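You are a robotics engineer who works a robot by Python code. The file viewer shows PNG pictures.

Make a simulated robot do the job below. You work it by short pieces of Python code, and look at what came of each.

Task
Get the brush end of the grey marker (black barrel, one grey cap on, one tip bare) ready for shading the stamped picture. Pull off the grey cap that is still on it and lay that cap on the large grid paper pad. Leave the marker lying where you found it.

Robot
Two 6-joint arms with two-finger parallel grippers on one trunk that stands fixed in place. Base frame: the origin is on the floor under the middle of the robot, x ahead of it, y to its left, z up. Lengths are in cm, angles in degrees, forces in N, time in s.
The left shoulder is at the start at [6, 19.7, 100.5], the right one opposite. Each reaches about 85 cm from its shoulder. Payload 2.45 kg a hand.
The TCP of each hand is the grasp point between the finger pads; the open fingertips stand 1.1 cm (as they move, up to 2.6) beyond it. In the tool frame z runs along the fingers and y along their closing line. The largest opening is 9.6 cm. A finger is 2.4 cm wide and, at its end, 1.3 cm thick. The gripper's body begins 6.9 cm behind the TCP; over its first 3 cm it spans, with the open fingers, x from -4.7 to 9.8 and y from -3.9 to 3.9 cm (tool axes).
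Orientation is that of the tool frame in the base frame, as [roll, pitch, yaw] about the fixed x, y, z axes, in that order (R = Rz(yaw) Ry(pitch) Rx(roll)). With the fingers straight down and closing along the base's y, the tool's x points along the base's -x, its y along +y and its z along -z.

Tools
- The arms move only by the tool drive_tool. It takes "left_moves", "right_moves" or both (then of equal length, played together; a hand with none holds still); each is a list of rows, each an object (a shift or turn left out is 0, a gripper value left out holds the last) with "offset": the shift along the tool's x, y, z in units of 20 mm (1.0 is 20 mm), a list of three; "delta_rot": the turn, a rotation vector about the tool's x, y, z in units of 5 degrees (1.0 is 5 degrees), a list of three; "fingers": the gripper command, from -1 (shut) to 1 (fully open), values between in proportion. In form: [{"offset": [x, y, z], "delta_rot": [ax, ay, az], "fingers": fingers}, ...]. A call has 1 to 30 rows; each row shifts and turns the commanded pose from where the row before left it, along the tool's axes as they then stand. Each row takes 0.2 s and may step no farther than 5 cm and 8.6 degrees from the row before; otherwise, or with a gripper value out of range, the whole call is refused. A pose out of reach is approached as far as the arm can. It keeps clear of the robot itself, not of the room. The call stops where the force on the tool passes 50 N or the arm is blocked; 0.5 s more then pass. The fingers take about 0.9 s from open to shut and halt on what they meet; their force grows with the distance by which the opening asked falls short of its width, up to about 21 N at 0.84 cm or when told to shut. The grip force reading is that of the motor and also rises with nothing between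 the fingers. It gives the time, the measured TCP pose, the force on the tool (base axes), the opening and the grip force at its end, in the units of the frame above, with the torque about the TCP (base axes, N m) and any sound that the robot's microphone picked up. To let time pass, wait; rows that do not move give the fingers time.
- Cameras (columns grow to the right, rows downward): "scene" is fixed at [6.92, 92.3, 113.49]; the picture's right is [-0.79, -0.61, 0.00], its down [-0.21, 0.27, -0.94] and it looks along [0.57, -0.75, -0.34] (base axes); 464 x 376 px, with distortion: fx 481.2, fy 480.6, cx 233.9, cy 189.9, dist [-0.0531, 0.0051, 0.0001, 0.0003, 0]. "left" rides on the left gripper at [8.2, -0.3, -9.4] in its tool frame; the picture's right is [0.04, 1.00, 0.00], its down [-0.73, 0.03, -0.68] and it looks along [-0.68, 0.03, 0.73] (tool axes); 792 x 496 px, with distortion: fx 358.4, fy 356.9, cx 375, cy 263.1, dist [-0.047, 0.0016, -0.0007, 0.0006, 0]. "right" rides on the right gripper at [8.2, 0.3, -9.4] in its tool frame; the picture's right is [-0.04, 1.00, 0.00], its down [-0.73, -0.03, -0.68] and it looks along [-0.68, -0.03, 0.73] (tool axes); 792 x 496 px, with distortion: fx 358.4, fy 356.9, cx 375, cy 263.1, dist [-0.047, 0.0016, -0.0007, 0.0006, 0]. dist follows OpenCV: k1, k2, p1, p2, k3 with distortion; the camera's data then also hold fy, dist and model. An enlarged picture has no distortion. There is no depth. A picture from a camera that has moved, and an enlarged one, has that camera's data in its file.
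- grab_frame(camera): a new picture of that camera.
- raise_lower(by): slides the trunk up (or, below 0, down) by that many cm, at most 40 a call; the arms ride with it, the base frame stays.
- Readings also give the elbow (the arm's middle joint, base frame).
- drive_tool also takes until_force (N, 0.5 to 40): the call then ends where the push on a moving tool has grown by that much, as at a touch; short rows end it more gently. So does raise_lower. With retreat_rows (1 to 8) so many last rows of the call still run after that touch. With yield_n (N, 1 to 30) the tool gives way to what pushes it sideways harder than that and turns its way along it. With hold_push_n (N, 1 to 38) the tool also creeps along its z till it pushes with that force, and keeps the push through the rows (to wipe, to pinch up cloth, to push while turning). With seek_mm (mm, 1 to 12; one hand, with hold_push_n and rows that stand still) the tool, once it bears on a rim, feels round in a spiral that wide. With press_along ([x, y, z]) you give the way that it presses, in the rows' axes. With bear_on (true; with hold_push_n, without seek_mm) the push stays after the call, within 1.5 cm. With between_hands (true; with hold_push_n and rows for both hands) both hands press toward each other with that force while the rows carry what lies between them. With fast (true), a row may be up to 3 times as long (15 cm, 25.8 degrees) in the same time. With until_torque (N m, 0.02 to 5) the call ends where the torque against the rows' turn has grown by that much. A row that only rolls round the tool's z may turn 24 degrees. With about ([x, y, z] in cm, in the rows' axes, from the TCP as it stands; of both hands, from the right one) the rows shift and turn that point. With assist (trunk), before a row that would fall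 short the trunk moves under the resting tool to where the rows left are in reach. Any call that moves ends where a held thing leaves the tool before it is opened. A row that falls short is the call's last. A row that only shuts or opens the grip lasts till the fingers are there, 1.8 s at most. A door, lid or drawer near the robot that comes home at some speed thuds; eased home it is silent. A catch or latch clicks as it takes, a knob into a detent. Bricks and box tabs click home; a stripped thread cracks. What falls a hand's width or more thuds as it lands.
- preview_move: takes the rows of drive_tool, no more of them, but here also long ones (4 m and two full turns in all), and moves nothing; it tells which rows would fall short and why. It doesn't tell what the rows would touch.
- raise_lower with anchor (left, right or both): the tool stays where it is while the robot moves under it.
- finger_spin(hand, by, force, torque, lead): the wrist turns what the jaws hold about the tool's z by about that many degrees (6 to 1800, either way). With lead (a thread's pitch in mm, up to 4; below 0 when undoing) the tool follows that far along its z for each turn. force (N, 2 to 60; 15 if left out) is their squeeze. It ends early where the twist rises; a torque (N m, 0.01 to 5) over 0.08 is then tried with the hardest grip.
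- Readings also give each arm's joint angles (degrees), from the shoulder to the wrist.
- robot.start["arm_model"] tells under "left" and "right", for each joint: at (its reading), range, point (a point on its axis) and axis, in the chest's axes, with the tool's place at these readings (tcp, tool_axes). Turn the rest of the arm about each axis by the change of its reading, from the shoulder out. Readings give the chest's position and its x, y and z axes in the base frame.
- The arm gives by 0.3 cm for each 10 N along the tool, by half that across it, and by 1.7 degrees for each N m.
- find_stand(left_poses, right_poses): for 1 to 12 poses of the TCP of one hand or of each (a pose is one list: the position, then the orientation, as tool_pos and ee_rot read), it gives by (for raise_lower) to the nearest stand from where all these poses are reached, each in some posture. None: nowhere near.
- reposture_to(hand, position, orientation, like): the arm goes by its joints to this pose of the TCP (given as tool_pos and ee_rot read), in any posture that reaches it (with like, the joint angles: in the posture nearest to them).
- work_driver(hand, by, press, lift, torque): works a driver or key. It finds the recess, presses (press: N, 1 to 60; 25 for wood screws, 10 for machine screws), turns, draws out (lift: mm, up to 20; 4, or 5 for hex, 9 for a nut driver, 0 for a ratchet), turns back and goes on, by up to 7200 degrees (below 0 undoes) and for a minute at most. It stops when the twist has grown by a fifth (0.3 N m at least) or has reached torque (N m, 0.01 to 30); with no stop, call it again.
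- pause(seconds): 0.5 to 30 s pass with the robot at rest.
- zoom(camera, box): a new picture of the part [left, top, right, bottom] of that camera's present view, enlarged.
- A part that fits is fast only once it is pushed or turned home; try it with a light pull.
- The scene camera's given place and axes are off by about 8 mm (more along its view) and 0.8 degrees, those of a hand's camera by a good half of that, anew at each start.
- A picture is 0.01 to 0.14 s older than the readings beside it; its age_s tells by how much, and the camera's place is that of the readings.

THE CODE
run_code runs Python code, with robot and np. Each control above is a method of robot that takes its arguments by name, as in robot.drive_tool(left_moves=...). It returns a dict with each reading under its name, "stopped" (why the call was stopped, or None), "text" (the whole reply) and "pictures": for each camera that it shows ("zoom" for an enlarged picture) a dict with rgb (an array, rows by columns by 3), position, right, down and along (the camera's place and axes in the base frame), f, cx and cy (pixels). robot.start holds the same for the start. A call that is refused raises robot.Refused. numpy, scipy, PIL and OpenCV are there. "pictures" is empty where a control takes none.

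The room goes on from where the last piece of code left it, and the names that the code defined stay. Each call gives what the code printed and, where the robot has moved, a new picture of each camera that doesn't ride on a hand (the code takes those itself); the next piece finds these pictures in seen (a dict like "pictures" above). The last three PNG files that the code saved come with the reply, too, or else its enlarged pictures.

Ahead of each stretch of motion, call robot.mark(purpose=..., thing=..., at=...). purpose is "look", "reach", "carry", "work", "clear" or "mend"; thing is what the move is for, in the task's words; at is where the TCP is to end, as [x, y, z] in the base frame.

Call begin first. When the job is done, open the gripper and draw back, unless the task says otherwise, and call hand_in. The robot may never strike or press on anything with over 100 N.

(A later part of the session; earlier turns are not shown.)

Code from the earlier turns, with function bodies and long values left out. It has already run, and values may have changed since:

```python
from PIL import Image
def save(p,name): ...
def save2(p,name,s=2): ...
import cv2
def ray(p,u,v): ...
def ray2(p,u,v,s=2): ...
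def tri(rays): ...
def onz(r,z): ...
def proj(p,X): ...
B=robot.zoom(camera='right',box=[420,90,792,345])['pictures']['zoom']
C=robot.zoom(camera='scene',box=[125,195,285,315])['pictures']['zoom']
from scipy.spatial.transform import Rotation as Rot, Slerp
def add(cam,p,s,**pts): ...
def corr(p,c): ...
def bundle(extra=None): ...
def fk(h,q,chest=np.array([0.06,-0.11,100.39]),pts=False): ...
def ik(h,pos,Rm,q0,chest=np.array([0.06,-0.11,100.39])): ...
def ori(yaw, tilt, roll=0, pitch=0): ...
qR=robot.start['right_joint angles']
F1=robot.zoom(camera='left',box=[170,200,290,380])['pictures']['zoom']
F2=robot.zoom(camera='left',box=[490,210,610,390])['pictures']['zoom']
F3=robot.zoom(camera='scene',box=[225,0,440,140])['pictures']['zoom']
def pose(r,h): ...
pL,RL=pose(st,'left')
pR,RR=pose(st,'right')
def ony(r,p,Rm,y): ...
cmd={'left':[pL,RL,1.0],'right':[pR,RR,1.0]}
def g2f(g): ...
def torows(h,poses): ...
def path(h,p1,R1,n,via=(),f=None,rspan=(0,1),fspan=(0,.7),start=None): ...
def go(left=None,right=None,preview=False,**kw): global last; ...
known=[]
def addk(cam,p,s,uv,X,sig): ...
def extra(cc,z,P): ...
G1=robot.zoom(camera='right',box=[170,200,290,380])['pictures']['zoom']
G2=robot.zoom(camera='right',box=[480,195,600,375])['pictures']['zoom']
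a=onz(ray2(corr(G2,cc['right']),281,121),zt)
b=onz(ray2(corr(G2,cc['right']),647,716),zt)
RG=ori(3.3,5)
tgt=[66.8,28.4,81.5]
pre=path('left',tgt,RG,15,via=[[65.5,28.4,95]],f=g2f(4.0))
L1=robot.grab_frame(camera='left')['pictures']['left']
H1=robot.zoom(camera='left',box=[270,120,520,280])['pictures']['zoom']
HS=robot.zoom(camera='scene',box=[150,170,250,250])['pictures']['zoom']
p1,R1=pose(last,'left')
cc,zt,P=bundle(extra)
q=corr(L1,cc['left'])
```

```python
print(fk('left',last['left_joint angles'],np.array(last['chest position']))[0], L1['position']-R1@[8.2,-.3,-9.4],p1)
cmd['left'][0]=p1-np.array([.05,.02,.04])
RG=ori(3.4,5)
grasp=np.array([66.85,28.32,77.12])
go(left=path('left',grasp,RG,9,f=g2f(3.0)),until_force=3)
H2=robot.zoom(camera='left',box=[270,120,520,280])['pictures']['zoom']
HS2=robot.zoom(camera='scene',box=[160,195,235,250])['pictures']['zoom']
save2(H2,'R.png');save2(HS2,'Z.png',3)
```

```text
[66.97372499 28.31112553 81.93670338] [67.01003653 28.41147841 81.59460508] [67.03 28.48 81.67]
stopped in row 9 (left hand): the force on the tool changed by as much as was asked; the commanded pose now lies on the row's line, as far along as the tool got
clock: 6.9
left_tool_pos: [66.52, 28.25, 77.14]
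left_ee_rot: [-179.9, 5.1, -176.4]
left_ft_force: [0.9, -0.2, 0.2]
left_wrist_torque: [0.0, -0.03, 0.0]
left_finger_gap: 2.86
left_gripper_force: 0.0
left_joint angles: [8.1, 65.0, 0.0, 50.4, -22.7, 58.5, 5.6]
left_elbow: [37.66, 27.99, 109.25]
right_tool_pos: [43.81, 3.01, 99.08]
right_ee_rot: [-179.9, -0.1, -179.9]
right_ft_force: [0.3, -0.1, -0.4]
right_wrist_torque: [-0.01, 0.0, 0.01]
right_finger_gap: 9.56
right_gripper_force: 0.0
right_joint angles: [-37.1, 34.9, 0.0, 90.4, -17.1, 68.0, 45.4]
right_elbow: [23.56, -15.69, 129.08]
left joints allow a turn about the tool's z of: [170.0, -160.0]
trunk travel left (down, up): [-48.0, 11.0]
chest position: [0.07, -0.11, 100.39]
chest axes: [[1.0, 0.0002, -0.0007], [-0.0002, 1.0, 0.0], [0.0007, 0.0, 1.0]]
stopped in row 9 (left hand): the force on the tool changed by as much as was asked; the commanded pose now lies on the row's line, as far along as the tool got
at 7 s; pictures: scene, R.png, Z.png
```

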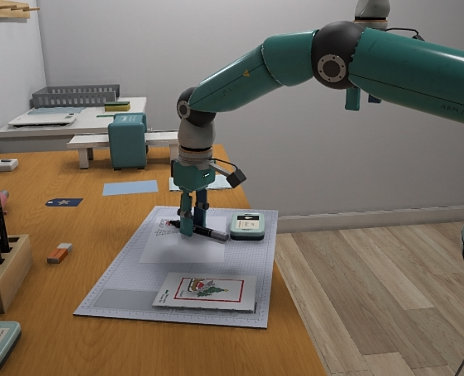

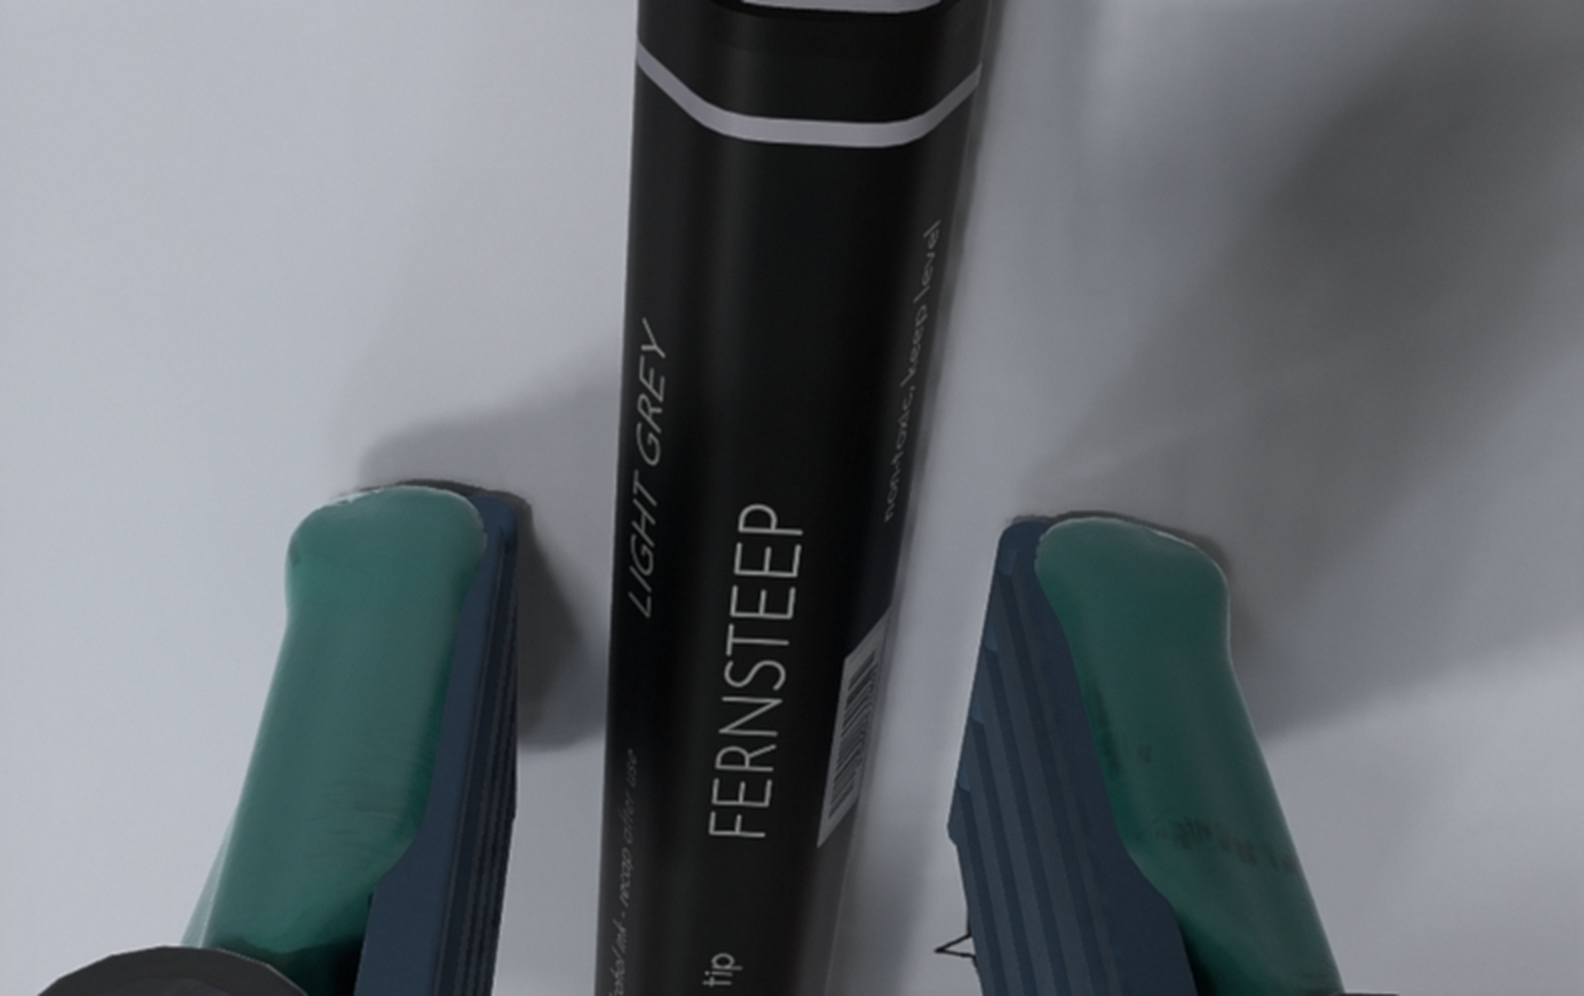

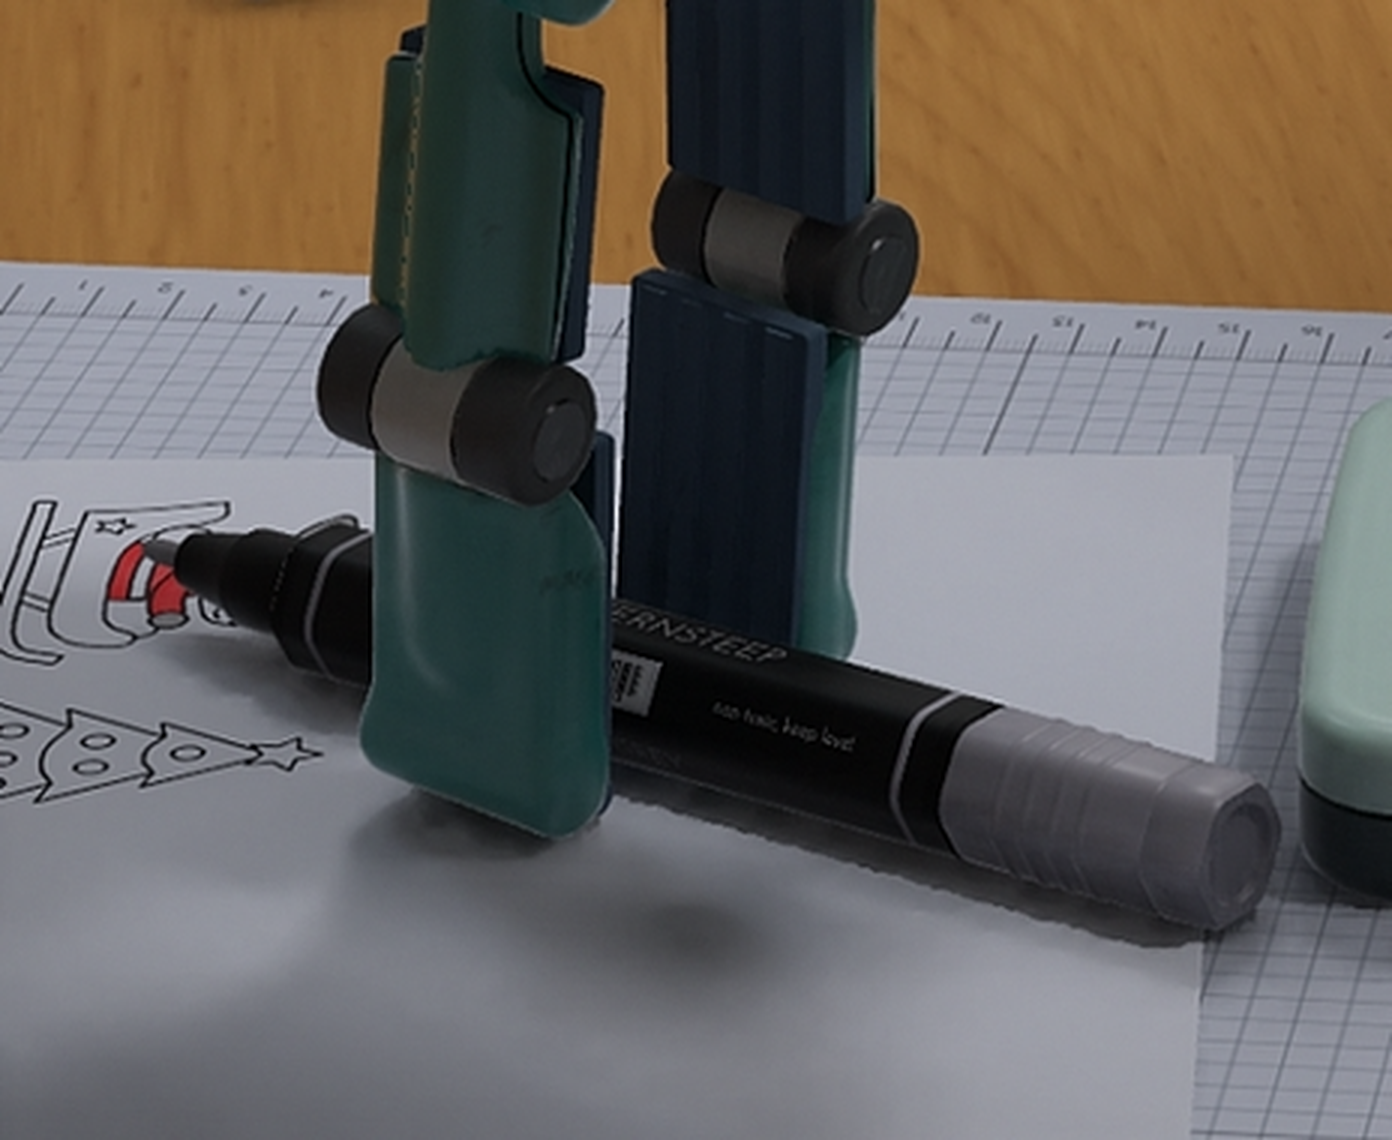

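```python
pg,Rg,_=cmd['left']
pg=pg+[0,0,.05]
go(left=[(pg,Rg,g2f(2.2)),(pg,Rg,g2f(1.4)),(pg,Rg,-1),(pg,Rg,-1)])
L3=robot.grab_frame(camera='left')['pictures']['left']
H3=robot.zoom(camera='left',box=[270,120,520,280])['pictures']['zoom']
HS3=robot.zoom(camera='scene',box=[160,195,235,250])['pictures']['zoom']
save2(L3,'L.png');save2(H3,'R.png');save2(HS3,'Z.png',3)
grip=last
```

```text
None
clock: 8.6
left_tool_pos: [66.53, 28.24, 77.14]
left_ee_rot: [-179.9, 4.8, -176.4]
left_ft_force: [-0.3, 1.0, 0.0]
left_mean force: [-0.04, 0.18, 0.44]
left_wrist_torque: [0.0, 0.02, 0.0]
left_finger_gap: 1.76
left_gripper_force: 19.0
left_joint angles: [8.0, 65.2, 0.0, 50.0, -22.7, 58.9, 5.5]
left_elbow: [37.65, 27.65, 109.3]
right_tool_pos: [43.82, 3.02, 99.08]
right_ee_rot: [-179.9, -0.1, -179.9]
right_ft_force: [0.0, -0.7, -0.1]
right_mean force: [0.09, 0.25, 0.07]
right_wrist_torque: [-0.01, 0.0, 0.01]
right_finger_gap: 9.56
right_gripper_force: 0.1
right_joint angles: [-37.1, 34.9, 0.0, 90.4, -17.1, 68.0, 45.4]
right_elbow: [23.56, -15.69, 129.08]
left joints allow a turn about the tool's z of: [170.0, -160.0]
trunk travel left (down, up): [-48.0, 11.0]
chest position: [0.08, -0.11, 100.39]
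chest axes: [[1.0, 0.0001, -0.0008], [-0.0001, 1.0, 0.0], [0.0008, 0.0, 1.0]]
at 9 s; pictures: scene, L.png, R.png, Z.png
```

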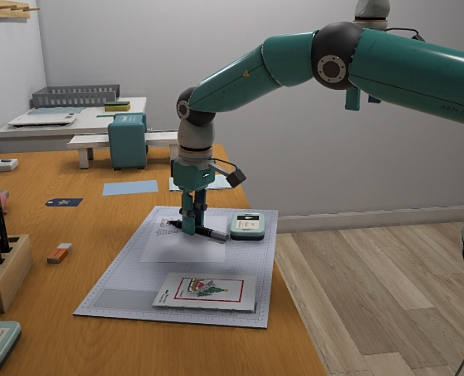

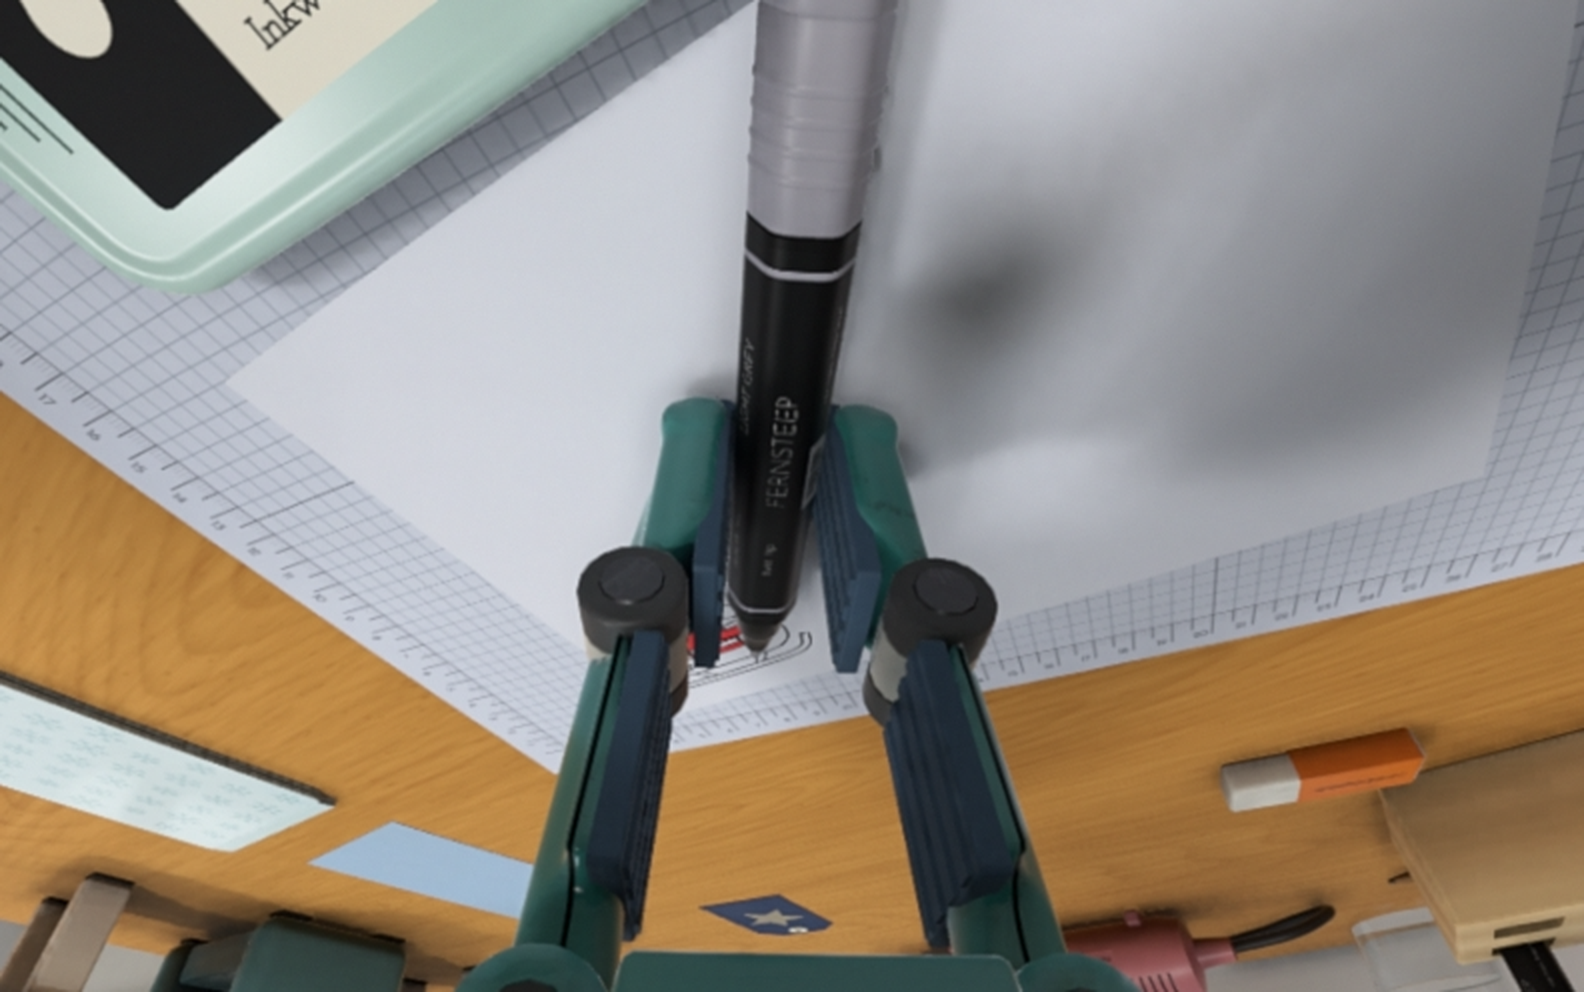

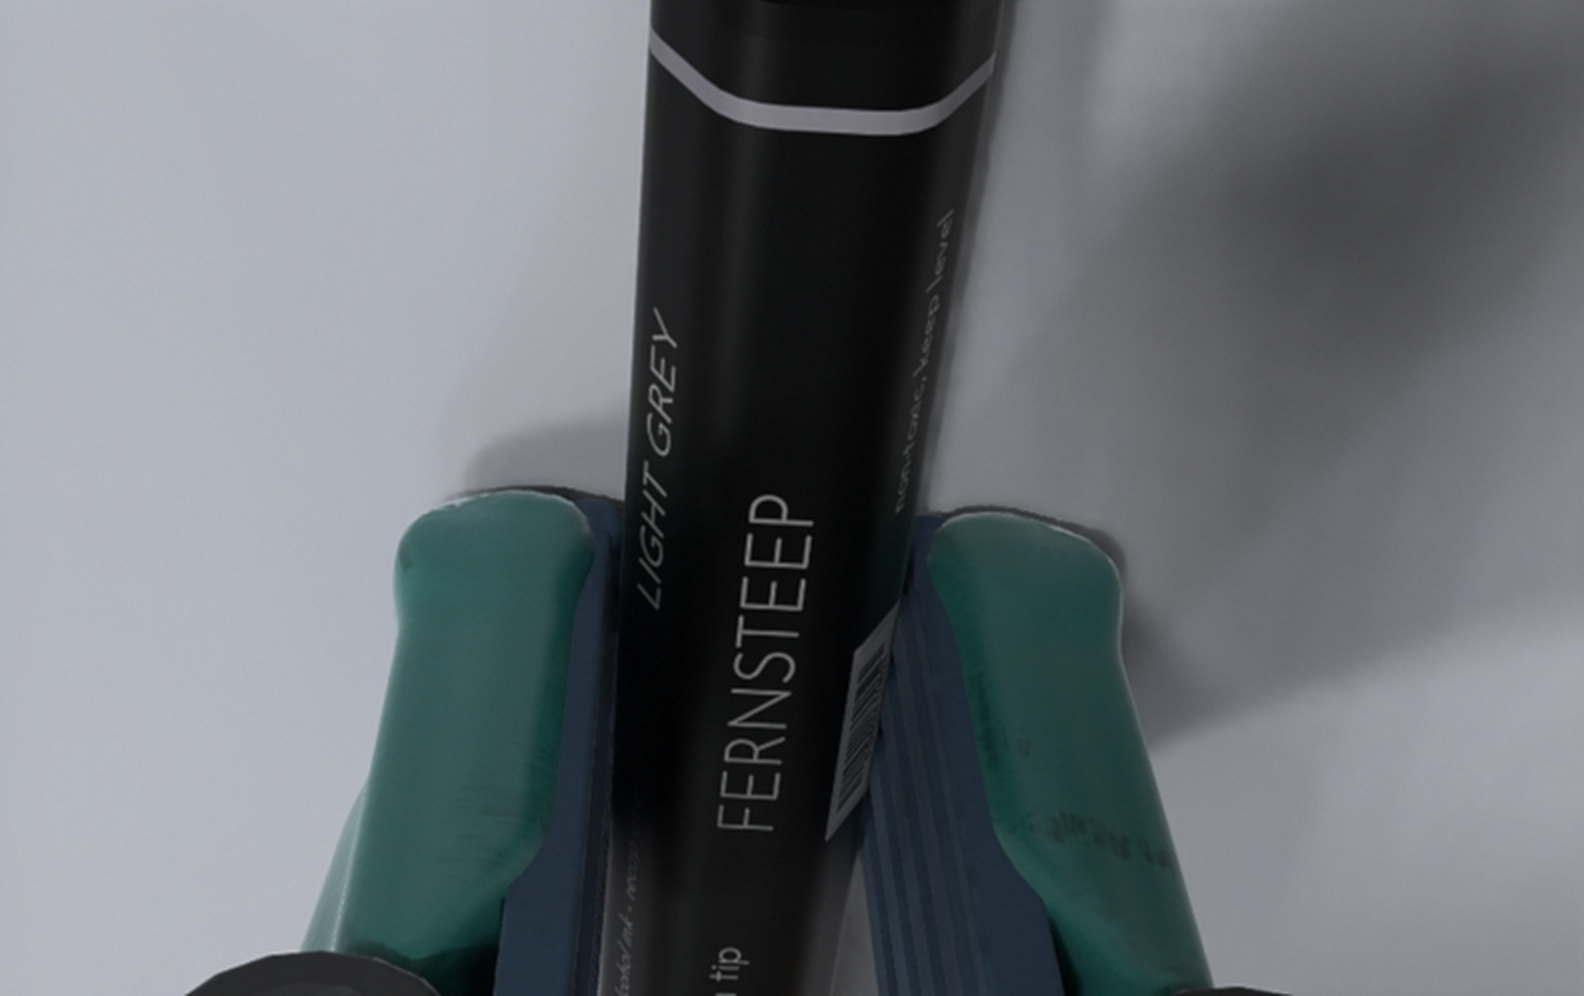

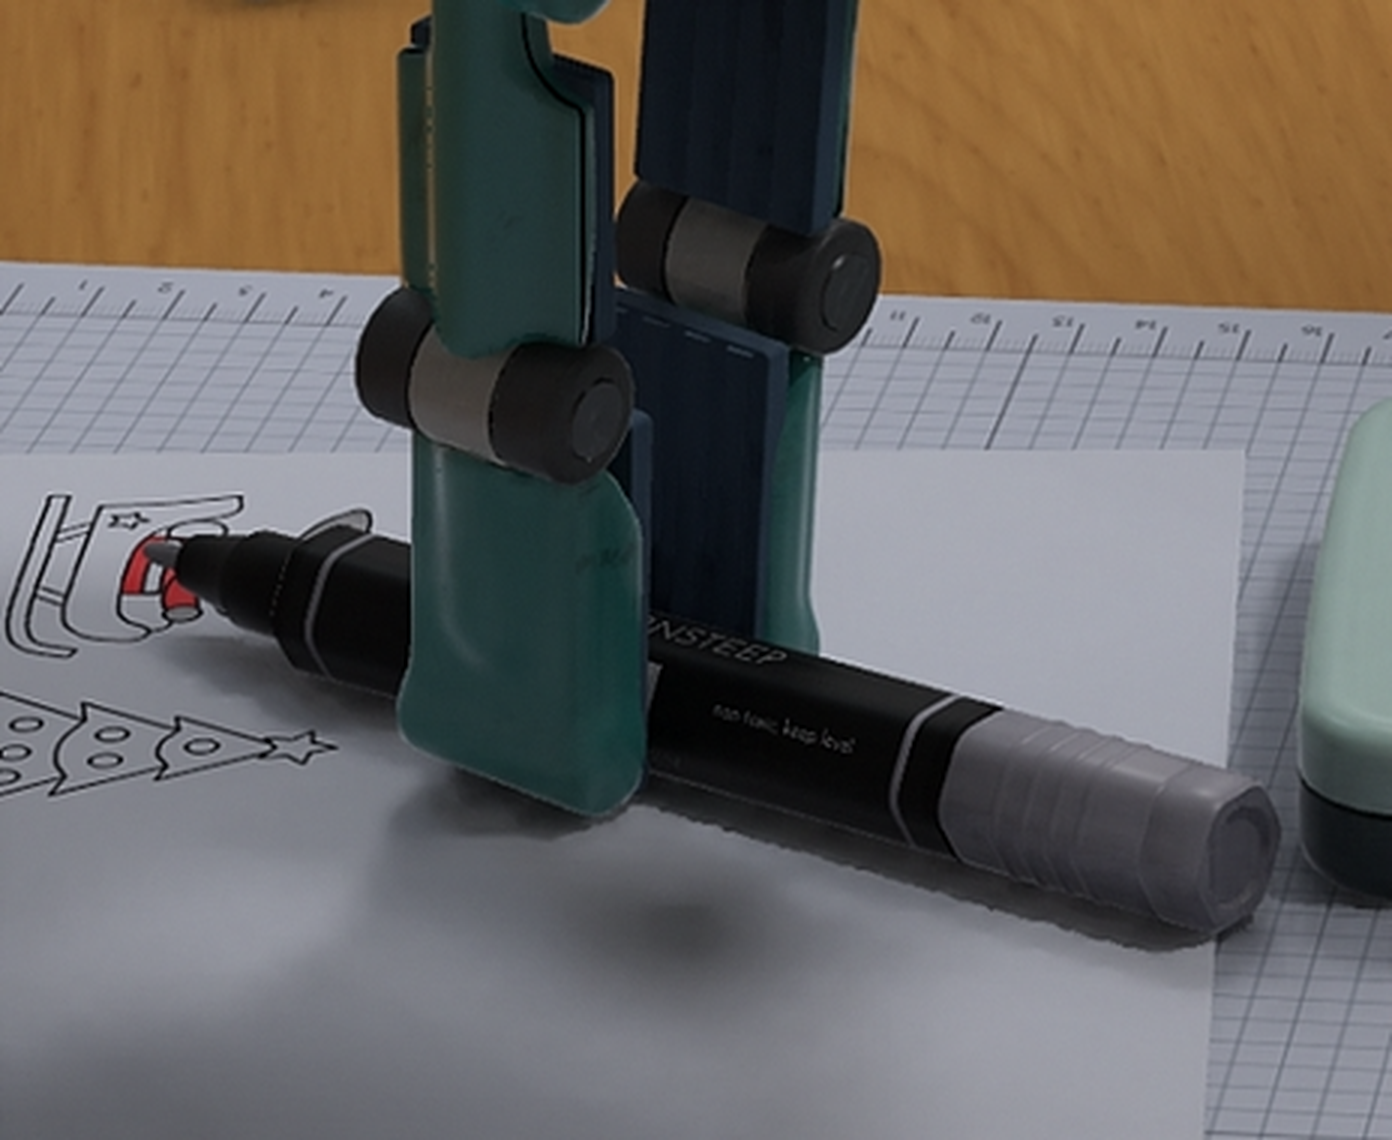

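```python
from scipy.spatial.distance import cdist
pg,Rg=pose(grip,'left'); cmd['left']=[pg,Rg,-1.]
capT=Rg.T@(np.array([60.2,27.87,75.05])-pg); capT[1]=0; axT=Rg.T@(-np.array([np.cos(np.radians(3.6)),np.sin(np.radians(3.6)),0]));print(capT,axT)
def spheres(h,p,Rm,q0,gap=2,marker=False):
    q,e=ik(h,p,Rm,q0);pts=fk(h,q,pts=True)[2];S=[]
    for a,b,r in ((pts[1],pts[3],6),(pts[4],pts[5],5),(pts[3],pts[4],6)):
        for t in np.linspace(0,1,8): S.append([*(a+(b-a)*t),r])
    T=[(0,0,z,4.5) for z in (-14,-17,-20)]+[(x,y,z,1.7) for x in(-3.2,0,2.2) for y in(-2.4,0,2.4) for z in(-8.4,-11.5)]
    T+=[(9.2,0,-10.4,2.5),(6,0,-11.8,1),(9,0,-13.5,.8),(6,0,-14,.8)]
    for s in(-1,1):
        T+=[(x,s*(gap/2+.6),z,.75) for x in(-.6,.6) for z in(1.9,.7,-.5)]+[(x,s*(gap/2+1),-2.4,1.1) for x in (-.7,.7)]+[(0,s*1.9,-5,1.5)]
    if marker: T+=[(*(capT+axT*t),.8) for t in np.arange(-12.5,.6,1)]
    for t in T:S.append([*(p+Rm@t[:3]),t[3]])
    return np.array(S),q,e
def clr(l,r,gl=1.8,gr=1.6,marker=False):
    a,ql,el=spheres('left',l[0],l[1],[20,50,0,65,20,70,-10],gl,marker);b,qr,er=spheres('right',r[0],r[1],[-38,60,0,70,0,45,15],gr)
    d=cdist(a[:,:3],b[:,:3])-a[:,3:4]-b[:,3]
    return round(d.min(),1),np.array(np.unravel_index(d.argmin(),d.shape)),ql,qr,el+er
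capR=np.array([0,0,2.1])
def lp(c,yaw,rl,pitch=0):
    Rm=ori(yaw,4.8,rl,pitch);return np.array(c)-Rm@capT,Rm
def rp(c,yaw,rr,pitch=0,t=17):
    Rm=ori(yaw,t,rr,pitch);return np.array(c)-Rm@capR,Rm
place=rp([52.8,29.4,75.12],45,0)
print(place[0],robot.find_stand(right_poses=[[*place[0],*Rot.from_matrix(place[1]).as_euler('xyz',degrees=True)]])['text'])
for c in ([52,24,86],[53,26,86],[50,25,86]):
  for yaw in (15,25,35):
    for rl in (-55,-65):
        print(c,yaw,rl,clr(lp(c,yaw,rl),rp(c,yaw,rl+90),gr=4))
for c in ([58,28,86],[60,30,86],[62,31,86],[60,33,86],[63,33,86],[65,30,86]):
    for yaw in (15,25,35): print('wait',c,yaw,clr(lp(c,yaw,-60),place,gr=3,marker=True))
```

```text
[6.4933905  0.         1.55203891] [ 9.96492859e-01 -1.46045314e-04 -8.36777159e-02]
[52.36585017 28.96585017 77.12823999] by: None
[52, 24, 86] 15 -55 (np.float64(3.6), array([56, 58]), array([ 27.4,  43.8,   0. ,  82.1,  43.3,  61. , -37.5]), array([-34.2,  59.4,   0. ,  81.2,  24.1,  24.5,   2.3]), 0.0)
[52, 24, 86] 15 -65 (np.float64(3.6), array([56, 58]), array([ 30.8,  48. ,   0. ,  79.8,  51.1,  68.3, -43.7]), array([-38.2,  60.7,   0. ,  76.2,   0.1,  30.1,  25.1]), 0.0)
[52, 24, 86] 25 -55 (np.float64(3.6), array([56, 58]), array([ 28.9,  39. ,   0. ,  92.2,  51.2,  51.6, -40.5]), array([-32.3,  62.1,   0. ,  74.4,  25.9,  34.6,  -8. ]), 0.0)
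[52, 24, 86] 25 -65 (np.float64(3.6), array([56, 58]), array([ 32.6,  42.9,   0. ,  91. ,  59.9,  59.4, -49.1]), array([-36.4,  62.4,   0. ,  71.6,   7.3,  36.3,   8.7]), 0.0)
[52, 24, 86] 35 -55 (np.float64(3.6), array([56, 58]), array([ 29.9,  34.7,   0. , 101.8,  62.1,  43. , -46.1]), array([-30.9,  65.8,   0. ,  65.6,  25.3,  45.7, -15.2]), 0.0)
[52, 24, 86] 35 -65 (np.float64(3.6), array([56, 58]), array([ 33.9,  38.5,   0. , 101.5,  71.5,  51.9, -56.8]), array([-35. ,  65. ,   0. ,  65.3,  11.3,  44.2,  -4. ]), 0.0)
[53, 26, 86] 15 -55 (np.float64(3.6), array([56, 58]), array([ 28.7,  46.2,   0. ,  75.8,  41.6,  64.7, -35.4]), array([-35.2,  62.9,   0. ,  74.4,  21. ,  27.3,   6.7]), 0.0)
[53, 26, 86] 15 -65 (np.float64(3.6), array([56, 58]), array([ 31.9,  50.5,   0. ,  73.1,  49.5,  71.7, -40.9]), array([-39.1,  64.6,   0. ,  68.7,  -0.3,  33.7,  26.3]), 0.0)
[53, 26, 86] 25 -55 (np.float64(3.6), array([56, 58]), array([ 30.2,  41. ,   0. ,  86.6,  48.8,  54.8, -37.9]), array([-33.4,  65.9,   0. ,  67. ,  23.6,  37.5,  -4.2]), 0.0)
[53, 26, 86] 25 -65 (np.float64(3.6), array([56, 58]), array([ 33.8,  44.9,   0. ,  85.1,  57.5,  62.2, -45.9]), array([-37.3,  66.5,   0. ,  63.6,   6.5,  40.1,  10.6]), 0.0)
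[53, 26, 86] 35 -55 (np.float64(3.6), array([56, 58]), array([ 31.3,  36.4,   0. ,  96.6,  58.5,  45.6, -42.6]), array([-32. ,  70.2,   0. ,  57. ,  23.6,  49.2, -11.8]), 0.0)
[53, 26, 86] 35 -65 (np.float64(3.6), array([56, 58]), array([ 35.1,  40.1,   0. ,  96.1,  68.2,  54. , -52.9]), array([-35.9,  69.6,   0. ,  56.4,  10.4,  48.4,  -1.9]), 0.0)
[50, 25, 86] 15 -55 (np.float64(3.6), array([56, 58]), array([ 29.4,  41.5,   0. ,  86.1,  43.3,  61. , -40.1]), array([-36.3,  58.5,   0. ,  84.6,  25.3,  21.8,   2.9]), 0.0)
[50, 25, 86] 15 -65 (np.float64(3.6), array([56, 58]), array([ 32.8,  45.8,   0. ,  83.6,  50.7,  68.5, -46.2]), array([-40.3,  59.7,   0. ,  79.4,  -1. ,  27.8,  28.1]), 0.0)
[50, 25, 86] 25 -55 (np.float64(3.6), array([56, 58]), array([ 31.1,  36.9,   0. ,  95.6,  51.3,  52.1, -43.1]), array([-34.3,  60.8,   0. ,  78.3,  27.4,  31.6,  -7.9]), 0.0)
[50, 25, 86] 25 -65 (np.float64(3.6), array([56, 58]), array([ 34.8,  41. ,   0. ,  94.2,  59.4,  60.2, -51.3]), array([-38.5,  61.2,   0. ,  75.2,   7.2,  33.7,  10.7]), 0.0)
[50, 25, 86] 35 -55 (np.float64(3.6), array([56, 58]), array([ 32.3,  32.7,   0. , 104.8,  62.1,  44. , -48.6]), array([-32.8,  64.2,   0. ,  70.3,  26.6,  42.4, -15.3]), 0.0)
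[50, 25, 86] 35 -65 (np.float64(3.6), array([56, 58]), array([ 36.4,  36.7,   0. , 104.2,  70.7,  53.1, -58.7]), array([-37. ,  63.6,   0. ,  69.5,  11.6,  41.2,  -2.7]), 0.0)
wait [58, 28, 86] 15 (np.float64(0.5), array([80, 27]), array([ 29.5,  58.8,   0. ,  51.1,  43.1,  76.7, -28.4]), array([-44.3,  88.6,   0. ,  38.8, -18. ,  50.8,   8.5]), 0.0)
wait [58, 28, 86] 25 (np.float64(0.6), array([80, 27]), array([ 31. ,  51.2,   0. ,  67.3,  49.3,  64. , -32.4]), array([-44.3,  88.6,   0. ,  38.8, -18. ,  50.8,   8.5]), 0.0)
wait [58, 28, 86] 35 (np.float64(0.6), array([80, 27]), array([ 32. ,  45.2,   0. ,  80.5,  58. ,  53.1, -37.6]), array([-44.3,  88.6,   0. ,  38.8, -18. ,  50.8,   8.5]), 0.0)
wait [60, 30, 86] 15 (np.float64(3.0), array([80, 27]), array([ 30.1,  68.4,   0. ,  29.6,  41.8,  86. , -20.7]), array([-44.3,  88.6,   0. ,  38.8, -18. ,  50.8,   8.5]), 0.0)
wait [60, 30, 86] 25 (np.float64(3.0), array([80, 27]), array([ 31.6,  56.6,   0. ,  54.8,  46.9,  69.2, -27. ]), array([-44.3,  88.6,   0. ,  38.8, -18. ,  50.8,   8.5]), 0.0)
wait [60, 30, 86] 35 (np.float64(2.2), array([45, 32]), array([ 32.5,  49.3,   0. ,  70.7,  54.5,  56.7, -32.1]), array([-44.3,  88.6,   0. ,  38.8, -18. ,  50.8,   8.5]), 0.0)
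wait [62, 31, 86] 15 (np.float64(5.2), array([80, 27]), array([ 30. ,  75.9,   0. ,  13.1,  41.9,  90.4, -14.6]), array([-44.3,  88.6,   0. ,  38.8, -18. ,  50.8,   8.5]), 1.07)
wait [62, 31, 86] 25 (np.float64(5.2), array([80, 27]), array([ 31.3,  62.8,   0. ,  41. ,  45.1,  74.3, -21.1]), array([-44.3,  88.6,   0. ,  38.8, -18. ,  50.8,   8.5]), 0.0)
wait [62, 31, 86] 35 (np.float64(3.6), array([45, 32]), array([ 32.3,  53.4,   0. ,  61.5,  52. ,  59.5, -27.1]), array([-44.3,  88.6,   0. ,  38.8, -18. ,  50.8,   8.5]), 0.0)
wait [60, 33, 86] 15 (np.float64(4.7), array([80, 27]), array([ 32.4,  75.2,   0. ,  13.1,  41.8,  93.4, -15.9]), array([-44.3,  88.6,   0. ,  38.8, -18. ,  50.8,   8.5]), 0.64)
wait [60, 33, 86] 25 (np.float64(4.7), array([80, 27]), array([ 33.9,  60.3,   0. ,  45.1,  45.2,  75. , -24. ]), array([-44.3,  88.6,   0. ,  38.8, -18. ,  50.8,   8.5]), 0.0)
wait [60, 33, 86] 35 (np.float64(4.7), array([80, 27]), array([ 35. ,  51.6,   0. ,  63.7,  52. ,  61.2, -29.3]), array([-44.3,  88.6,   0. ,  38.8, -18. ,  50.8,   8.5]), 0.0)
wait [63, 33, 86] 15 (np.float64(7.1), array([80, 27]), array([ 31.1,  75.4,   0. ,  13.1,  42.1,  88.7, -15.1]), array([-44.3,  88.6,   0. ,  38.8, -18. ,  50.8,   8.5]), 2.34)
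wait [63, 33, 86] 25 (np.float64(7.0), array([80, 27]), array([ 32.3,  75.3,   0. ,  13.1,  43.3,  85.9, -10.9]), array([-44.3,  88.6,   0. ,  38.8, -18. ,  50.8,   8.5]), 0.06)
wait [63, 33, 86] 35 (np.float64(5.7), array([45, 32]), array([ 33.3,  57.4,   0. ,  51.8,  49.6,  63.9, -22.8]), array([-44.3,  88.6,   0. ,  38.8, -18. ,  50.8,   8.5]), 0.0)
wait [65, 30, 86] 15 (np.float64(5.4), array([19, 15]), array([ 28. ,  76.4,   0. ,  13.1,  42.1,  85.6, -13.5]), array([-44.3,  88.6,   0. ,  38.8, -18. ,  50.8,   8.5]), 2.48)
wait [65, 30, 86] 25 (np.float64(6.1), array([18, 15]), array([29.1, 76.3,  0. , 13.1, 43.1, 82.9, -9.3]), array([-44.3,  88.6,   0. ,  38.8, -18. ,  50.8,   8.5]), 0.15)
wait [65, 30, 86] 35 (np.float64(4.3), array([45, 32]), array([ 29.9,  58.6,   0. ,  51.4,  50. ,  60.9, -21.2]), array([-44.3,  88.6,   0. ,  38.8, -18. ,  50.8,   8.5]), 0.0)
at 9 s; pictures: scene
```

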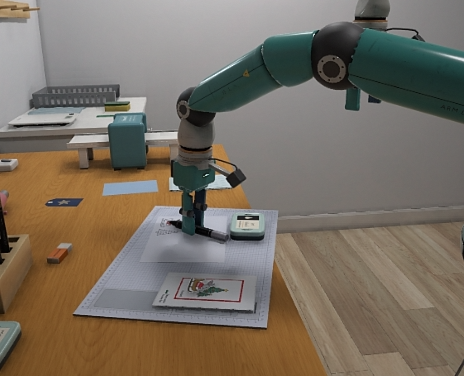

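```python
cmd['right'][:2]=pose(last,'right')
def fs(h,ps): return robot.find_stand(**{h+'_poses':[[*map(float,p[0]),*map(float,Rot.from_matrix(p[1]).as_euler('xyz',degrees=True))] for p in ps]})['text']
for c,yaw,t in (([52.8,29.4,75.12],45,17),([52.8,29.4,75.12],45,25),([52.8,29.4,75.12],45,35),([51.5,28,75.12],45,20),([63,14.7,75.12],30,17),([65,15.8,75.12],30,20),([48,24,75.12],45,17),([45,20,75.12],45,17)):
    pl=rp(c,yaw,0,t=t)
    print(c,yaw,t,fs('right',[pl]),ik('right',*pl,qR))
    go(right=[(pl[0],pl[1],None)],preview=True)
```

```text
[52.8, 29.4, 75.12] 45 17 by: None (array([-44.3,  88.6,   0. ,  38.8, -18. ,  50.8,   8.5]), 0.0)
right hand would fall short: row 1 (row 1: the arm would meet the robot's body; short by 24.3 cm and 33.0 degrees; no clear posture reaches the last pose from here; with assist the robot looks for a place from which the rows are in reach)
[52.8, 29.4, 75.12] 45 25 by: None (array([-44. ,  81.3,   0. ,  57.8, -25.6,  32.1,  16.7]), 0.0)
right hand would fall short: row 1 (row 1: the arm would meet the robot's body; short by 23.5 cm and 34.0 degrees; no clear posture reaches the last pose from here; with assist the robot looks for a place from which the rows are in reach)
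[52.8, 29.4, 75.12] 45 35 by: None (array([-43.5,  77.1,   0. ,  72.4, -54.3,  14.7,  45.3]), 0.0)
right hand would fall short: row 1 (row 1: the arm would meet the robot's body; short by 22.5 cm and 36.0 degrees; no clear posture reaches the last pose from here; with assist the robot looks for a place from which the rows are in reach)
[51.5, 28, 75.12] 45 20 by: None (array([-44.2,  80.5,   0. ,  57.8, -22.8,  37.7,  14.3]), 0.0)
right hand would fall short: row 1 (row 1: the arm would meet the robot's body; short by 22.5 cm and 33.0 degrees; no clear posture reaches the last pose from here; with assist the robot looks for a place from which the rows are in reach)
[63, 14.7, 75.12] 30 17 by: None (array([-29.1,  80.3,   0. ,  47.9, -23.5,  46.6,  12.1]), 0.0)
right hand would fall short: row 1 (row 1: the arm would meet the robot's body; short by 3.3 cm and 4.0 degrees; no clear posture reaches the last pose from here; it does with the tool turned by [14.0, -4.0, 3.0] degrees about the base axes; with assist the robot looks for a place from which the rows are in reach)
[65, 15.8, 75.12] 30 20 by: None (array([-29. ,  84.1,   0. ,  40.3, -22.9,  47.1,  10.4]), 0.0)
right hand would fall short: row 1 (row 1: the arm would meet the robot's body; short by 5.4 cm and 6.0 degrees; no clear posture reaches the last pose from here; it does with the tool turned by [14.0, -4.0, 4.0] degrees about the base axes; with assist the robot looks for a place from which the rows are in reach)
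[48, 24, 75.12] 45 17 by: None (array([-44. ,  72.5,   0. ,  74.8, -26.7,  32.2,  19.5]), 0.0)
right hand would fall short: row 1 (row 1: the arm would meet the robot's body; short by 18.4 cm and 29.0 degrees; no clear posture reaches the last pose from here; with assist the robot looks for a place from which the rows are in reach)
[45, 20, 75.12] 45 17 by: None (array([-43.2,  65.5,   0. ,  90.9, -35.5,  24.3,  28.7]), 0.0)
right hand would fall short: row 1 (row 1: the arm would meet the robot's body; short by 14.2 cm and 25.0 degrees; no clear posture reaches the last pose from here; it does with the tool turned by [20.0, 20.0, 9.0] degrees about the base axes; with assist the robot looks for a place from which the rows are in reach)
at 9 s; pictures: scene
```

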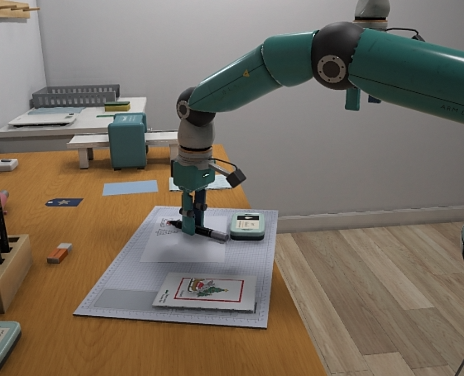

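```python
def N(p): return (np.array(p[0]),p[1],None)
hold=lambda h:(cmd[h][0],cmd[h][1],None)
far=lp([50,45,90],25,-60)
go(left=[N(far),N(far)],right=[hold('right'),N(place)],preview=True)
for c,yaw,rl in (([52,24,86],25,-60),([53,26,86],25,-60)):
    ml=lp(c,yaw,rl);mr=rp(c,yaw,rl+90);prer=(mr[0]-6*mr[1][:,2],mr[1])
    for w in ([60,30,86],[61,32,86],[60,35,86]):
        wl=lp(w,25,-60)
        print(c,w)
        go(left=[N(ml),N(ml),N(wl),N(wl)],right=[hold('right'),N(prer),N(mr),N(place)],preview=True)
    go(left=[N(ml),N(ml)],right=[(*prer,g2f(4)),N(mr)],preview=True)
```

```text
right hand would fall short: row 2 (row 2: the arm would meet the robot's body; short by 24.4 cm and 33.0 degrees; no clear posture reaches the last pose from here; with assist the robot looks for a place from which the rows are in reach)
[52, 24, 86] [60, 30, 86]
right hand would fall short: row 4 (row 4: the arm would meet the robot's body; short by 12.1 cm and 36.0 degrees; no clear posture reaches the last pose from here; with assist the robot looks for a place from which the rows are in reach)
[52, 24, 86] [61, 32, 86]
right hand would fall short: row 4 (row 4: the arm would meet the robot's body; short by 12.3 cm and 36.0 degrees; no clear posture reaches the last pose from here; with assist the robot looks for a place from which the rows are in reach)
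[52, 24, 86] [60, 35, 86]
right hand would fall short: row 4 (row 4: the arm would meet the robot's body; short by 12.3 cm and 36.0 degrees; no clear posture reaches the last pose from here; with assist the robot looks for a place from which the rows are in reach)
every row is in reach
[53, 26, 86] [60, 30, 86]
right hand would fall short: row 3, 4 (row 3: the arm would meet the robot's body; short by 3.3 cm and 0.0 degrees; no clear posture reaches the last pose from here; with assist the robot looks for a place from which the rows are in reach)
[53, 26, 86] [61, 32, 86]
right hand would fall short: row 3, 4 (row 3: the arm would meet the robot's body; short by 3.3 cm and 0.0 degrees; no clear posture reaches the last pose from here; with assist the robot looks for a place from which the rows are in reach)
[53, 26, 86] [60, 35, 86]
right hand would fall short: row 3, 4 (row 3: the arm would meet the robot's body; short by 3.3 cm and 0.0 degrees; no clear posture reaches the last pose from here; with assist the robot looks for a place from which the rows are in reach)
right hand would fall short: row 2 (row 2: the arm would meet the robot's body; short by 3.2 cm and 0.0 degrees; no clear posture reaches the last pose from here; it does with the tool turned by [14.0, 4.0, 4.0] degrees about the base axes; with assist the robot looks for a place from which the rows are in reach)
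at 9 s; pictures: scene
```

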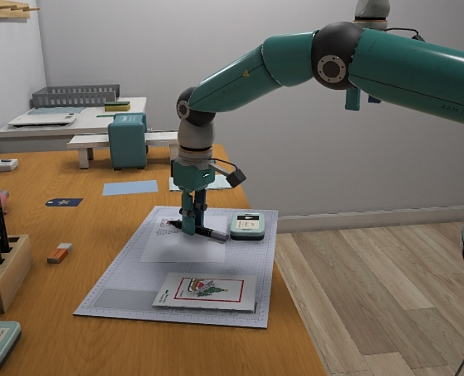

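```python
def pv(left=None,right=None):
    a={h+'_moves':torows(h,ps) for h,ps in (('left',left),('right',right)) if ps}
    return robot.preview_move(**a)['text']
for c in ([53,29.4,75.12],[63.8,14.0,75.12]):
  for yaw in (60,75,90,105):
    for t in (17,25,35,45,55):
        pl=rp(c,yaw,0,t=t);q,e=ik('right',*pl,[-32,70,0,60,20,50,-20])
        if e>.1: print(c,yaw,t,'far');continue
        print(c,yaw,t,q,pv([N(far),N(far)],[hold('right'),N(pl)])[-400:][0:190].replace('right hand would fall short: row 2 (row 2:',''))
```

```text
[53, 29.4, 75.12] 60 17 [-42.4  89.6   0.   35.6 -12.   52.6 -11.9]  the arm would meet the robot's body; short by 23.8 cm and 42.0 degrees; no clear posture reaches the last pose from here; with assist the robot loo
[53, 29.4, 75.12] 60 25 [-41.3  81.6   0.   55.4 -12.1  33.1 -11.3]  the arm would meet the robot's body; short by 22.5 cm and 41.0 degrees; no clear posture reaches the last pose from here; with assist the robot loo
[53, 29.4, 75.12] 60 35 [-39.5  77.    0.   70.1  -9.8  13.2 -14.3]  the arm would meet the robot's body; short by 20.8 cm and 41.0 degrees; no clear posture reaches the last pose from here; it does with the tool tur
[53, 29.4, 75.12] 60 45 [-37.5  75.6   0.   79.8 -33.   -5.2   7.1]  the arm would meet the robot's body; short by 18.5 cm and 40.0 degrees; no clear posture reaches the last pose from here; it does with the tool tur
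[53, 29.4, 75.12] 60 55 [-35.2  76.6   0.   86.  -23.3 -21.9  -4.9]  the arm would meet the robot's body; short by 16.1 cm and 37.0 degrees; no clear posture reaches the last pose from here; it does with the tool tur
[53, 29.4, 75.12] 75 17 [-40.8  93.2   0.   27.   -6.5  59.1 -31.6]  the arm would meet the robot's body; short by 23.1 cm and 51.0 degrees; no clear posture reaches the last pose from here; with assist the robot loo
[53, 29.4, 75.12] 75 25 [-38.9  83.7   0.   49.2  -1.1  39.5 -36.4]  the arm would meet the robot's body; short by 21.1 cm and 47.0 degrees; no clear posture reaches the last pose from here; with assist the robot loo
[53, 29.4, 75.12] 75 35 [-36.2  78.9   0.   63.5  15.7  23.1 -54. ]  the arm would meet the robot's body; short by 18.0 cm and 42.0 degrees; no clear posture reaches the last pose from here; it does with the tool tur
[53, 29.4, 75.12] 75 45 [ -33.2   77.3    0.    72.5   60.8   15.5 -101. ]  the arm would meet the robot's body; short by 12.2 cm and 30.0 degrees; no clear posture reaches the last pose from here; it does with the tool tur
[53, 29.4, 75.12] 75 55 [ -30.1   78.     0.    77.9  103.3   22.1 -146. ]  the arm can't take that pose from this posture; short by 11.2 cm and 30.0 degrees; the last pose is in reach with the trunk moved by -20.0 cm; with
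[53, 29.4, 75.12] 90 17 far
[53, 29.4, 75.12] 90 25 [-37.   89.    0.   36.4   5.   51.7 -56. ]  the arm would meet the robot's body; short by 19.8 cm and 53.0 degrees; no clear posture reaches the last pose from here; with assist the robot loo
[53, 29.4, 75.12] 90 35 [-33.6  83.6   0.   51.1  20.1  38.6 -71.4]  the arm would meet the robot's body; short by 13.9 cm and 38.0 degrees; no clear posture reaches the last pose from here; it does with the tool tur
[53, 29.4, 75.12] 90 45 [-30.1  82.    0.   59.1  42.   33.  -94.4]  the arm would meet the robot's body; short by 5.9 cm and 16.0 degrees; no clear posture reaches the last pose from here; it does with the tool turn
[53, 29.4, 75.12] 90 55 [ -26.7   82.7    0.    63.2   64.3   34.6 -118.1] every row is in reach
[53, 29.4, 75.12] 105 17 far
[53, 29.4, 75.12] 105 25 far
[53, 29.4, 75.12] 105 35 [-32.1  96.1   0.   22.3  18.5  62.8 -80. ]  the arm would meet the robot's body; short by 11.5 cm and 36.0 degrees; no clear posture reaches the last pose from here; it does with the tool tur
[53, 29.4, 75.12] 105 45 [-28.4  92.8   0.   33.1  31.6  56.7 -92.8]  the arm would meet the robot's body; short by 4.6 cm and 15.0 degrees; no clear posture reaches the last pose from here; it does with the tool turn
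[53, 29.4, 75.12] 105 55 [ -25.    93.9    0.    35.3   44.1   57.2 -104.4]  the arm would meet the robot's body; short by 1.1 cm and 3.0 degrees; no clear posture reaches the last pose from here; it does with the tool turne
[63.8, 14.0, 75.12] 60 17 [-25.   83.4   0.   38.2 -10.3  53.4 -30.7] every row is in reach
[63.8, 14.0, 75.12] 60 25 [-22.9  76.5   0.   54.7  -4.9  36.9 -35.6] every row is in reach
[63.8, 14.0, 75.12] 60 35 [-20.   72.3   0.   67.4  12.2  21.2 -53.6] every row is in reach
[63.8, 14.0, 75.12] 60 45 [ -16.9   70.9    0.    75.7   61.4   14.2 -104.7] every row is in reach
[63.8, 14.0, 75.12] 60 55 [ -13.7   71.8    0.    80.7  103.9   21.7 -149.8]  the arm can't take that pose from this posture; short by 10.0 cm and 26.0 degrees; another posture of the arm reaches the last pose; with assist th
[63.8, 14.0, 75.12] 75 17 [-23.7  89.7   0.   23.6  -5.6  64.3 -49.7] every row is in reach
[63.8, 14.0, 75.12] 75 25 [-21.1  80.8   0.   43.9   2.2  48.  -56.4] every row is in reach
[63.8, 14.0, 75.12] 75 35 [-17.7  76.5   0.   55.8  18.   36.5 -72.3] every row is in reach
[63.8, 14.0, 75.12] 75 45 [-14.1  75.2   0.   62.8  40.8  31.6 -96.2] every row is in reach
[63.8, 14.0, 75.12] 75 55 [ -10.5   76.1    0.    66.4   63.4   33.9 -120.2] every row is in reach
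[63.8, 14.0, 75.12] 90 17 far
[63.8, 14.0, 75.12] 90 25 [-19.9  94.4   0.   13.1   4.9  70.7 -71.6] every row is in reach
[63.8, 14.0, 75.12] 90 35 [-16.2  85.6   0.   34.2  17.1  57.2 -82.7] every row is in reach
[63.8, 14.0, 75.12] 90 45 [-12.5  84.4   0.   40.   30.6  54.  -95.4] every row is in reach
[63.8, 14.0, 75.12] 90 55 [  -9.    86.     0.    41.3   43.4   55.4 -107.2] every row is in reach
[63.8, 14.0, 75.12] 105 17 far
[63.8, 14.0, 75.12] 105 25 far
[63.8, 14.0, 75.12] 105 35 far
[63.8, 14.0, 75.12] 105 45 far
[63.8, 14.0, 75.12] 105 55 far
at 9 s; pictures: scene
```

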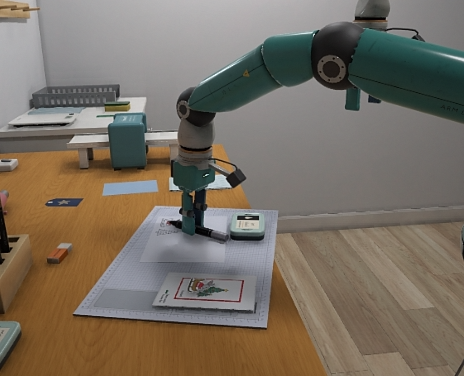

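```python
def top(p,z,x0=54,x1=76,y0=6,y1=28,s=36):
    X,Y=np.meshgrid(np.arange(x1,x0,-1/s),np.arange(y1,y0,-1/s),indexing='ij')
    uv=proj(p,np.stack([X.ravel(),Y.ravel(),np.full(X.size,z)],1))
    im=cv2.remap(np.ascontiguousarray(p['rgb']),uv[0].reshape(X.shape).astype('f4'),uv[1].reshape(X.shape).astype('f4'),cv2.INTER_CUBIC)
    for x in range(x0,x1+1,2):
        cv2.putText(im,str(x),(0,(x1-x)*s+4),0,.45,(255,0,0),1)
        for y in range(y0,y1+1,2): cv2.circle(im,((y1-y)*s,(x1-x)*s),2,(255,0,0),-1)
    for y in range(y0,y1+1,2): cv2.putText(im,str(y),((y1-y)*s-8,14),0,.45,(255,0,0),1)
    return im
Image.fromarray(np.hstack([top(corr(B,cc['right']),74.25),top(corr(L1,cc['left']),74.25)])).save('L.png')
Image.fromarray(np.hstack([top(corr(C,cc['scene']),75.75),top(corr(L1,cc['left']),75.75)])).save('R.png')
print({n:P[n].round(2) for n in ('c1','c2','c3','c4','s4')})
```

```text
{'c1': array([59.39,  8.6 , 74.24]), 'c2': array([37.51, 45.82, 74.25]), 'c3': array([61.36, 59.94, 74.25]), 'c4': array([83.35, 22.64, 74.23]), 's4': array([66.37, 18.19, 74.25])}
at 9 s; pictures: L.png, R.png
```

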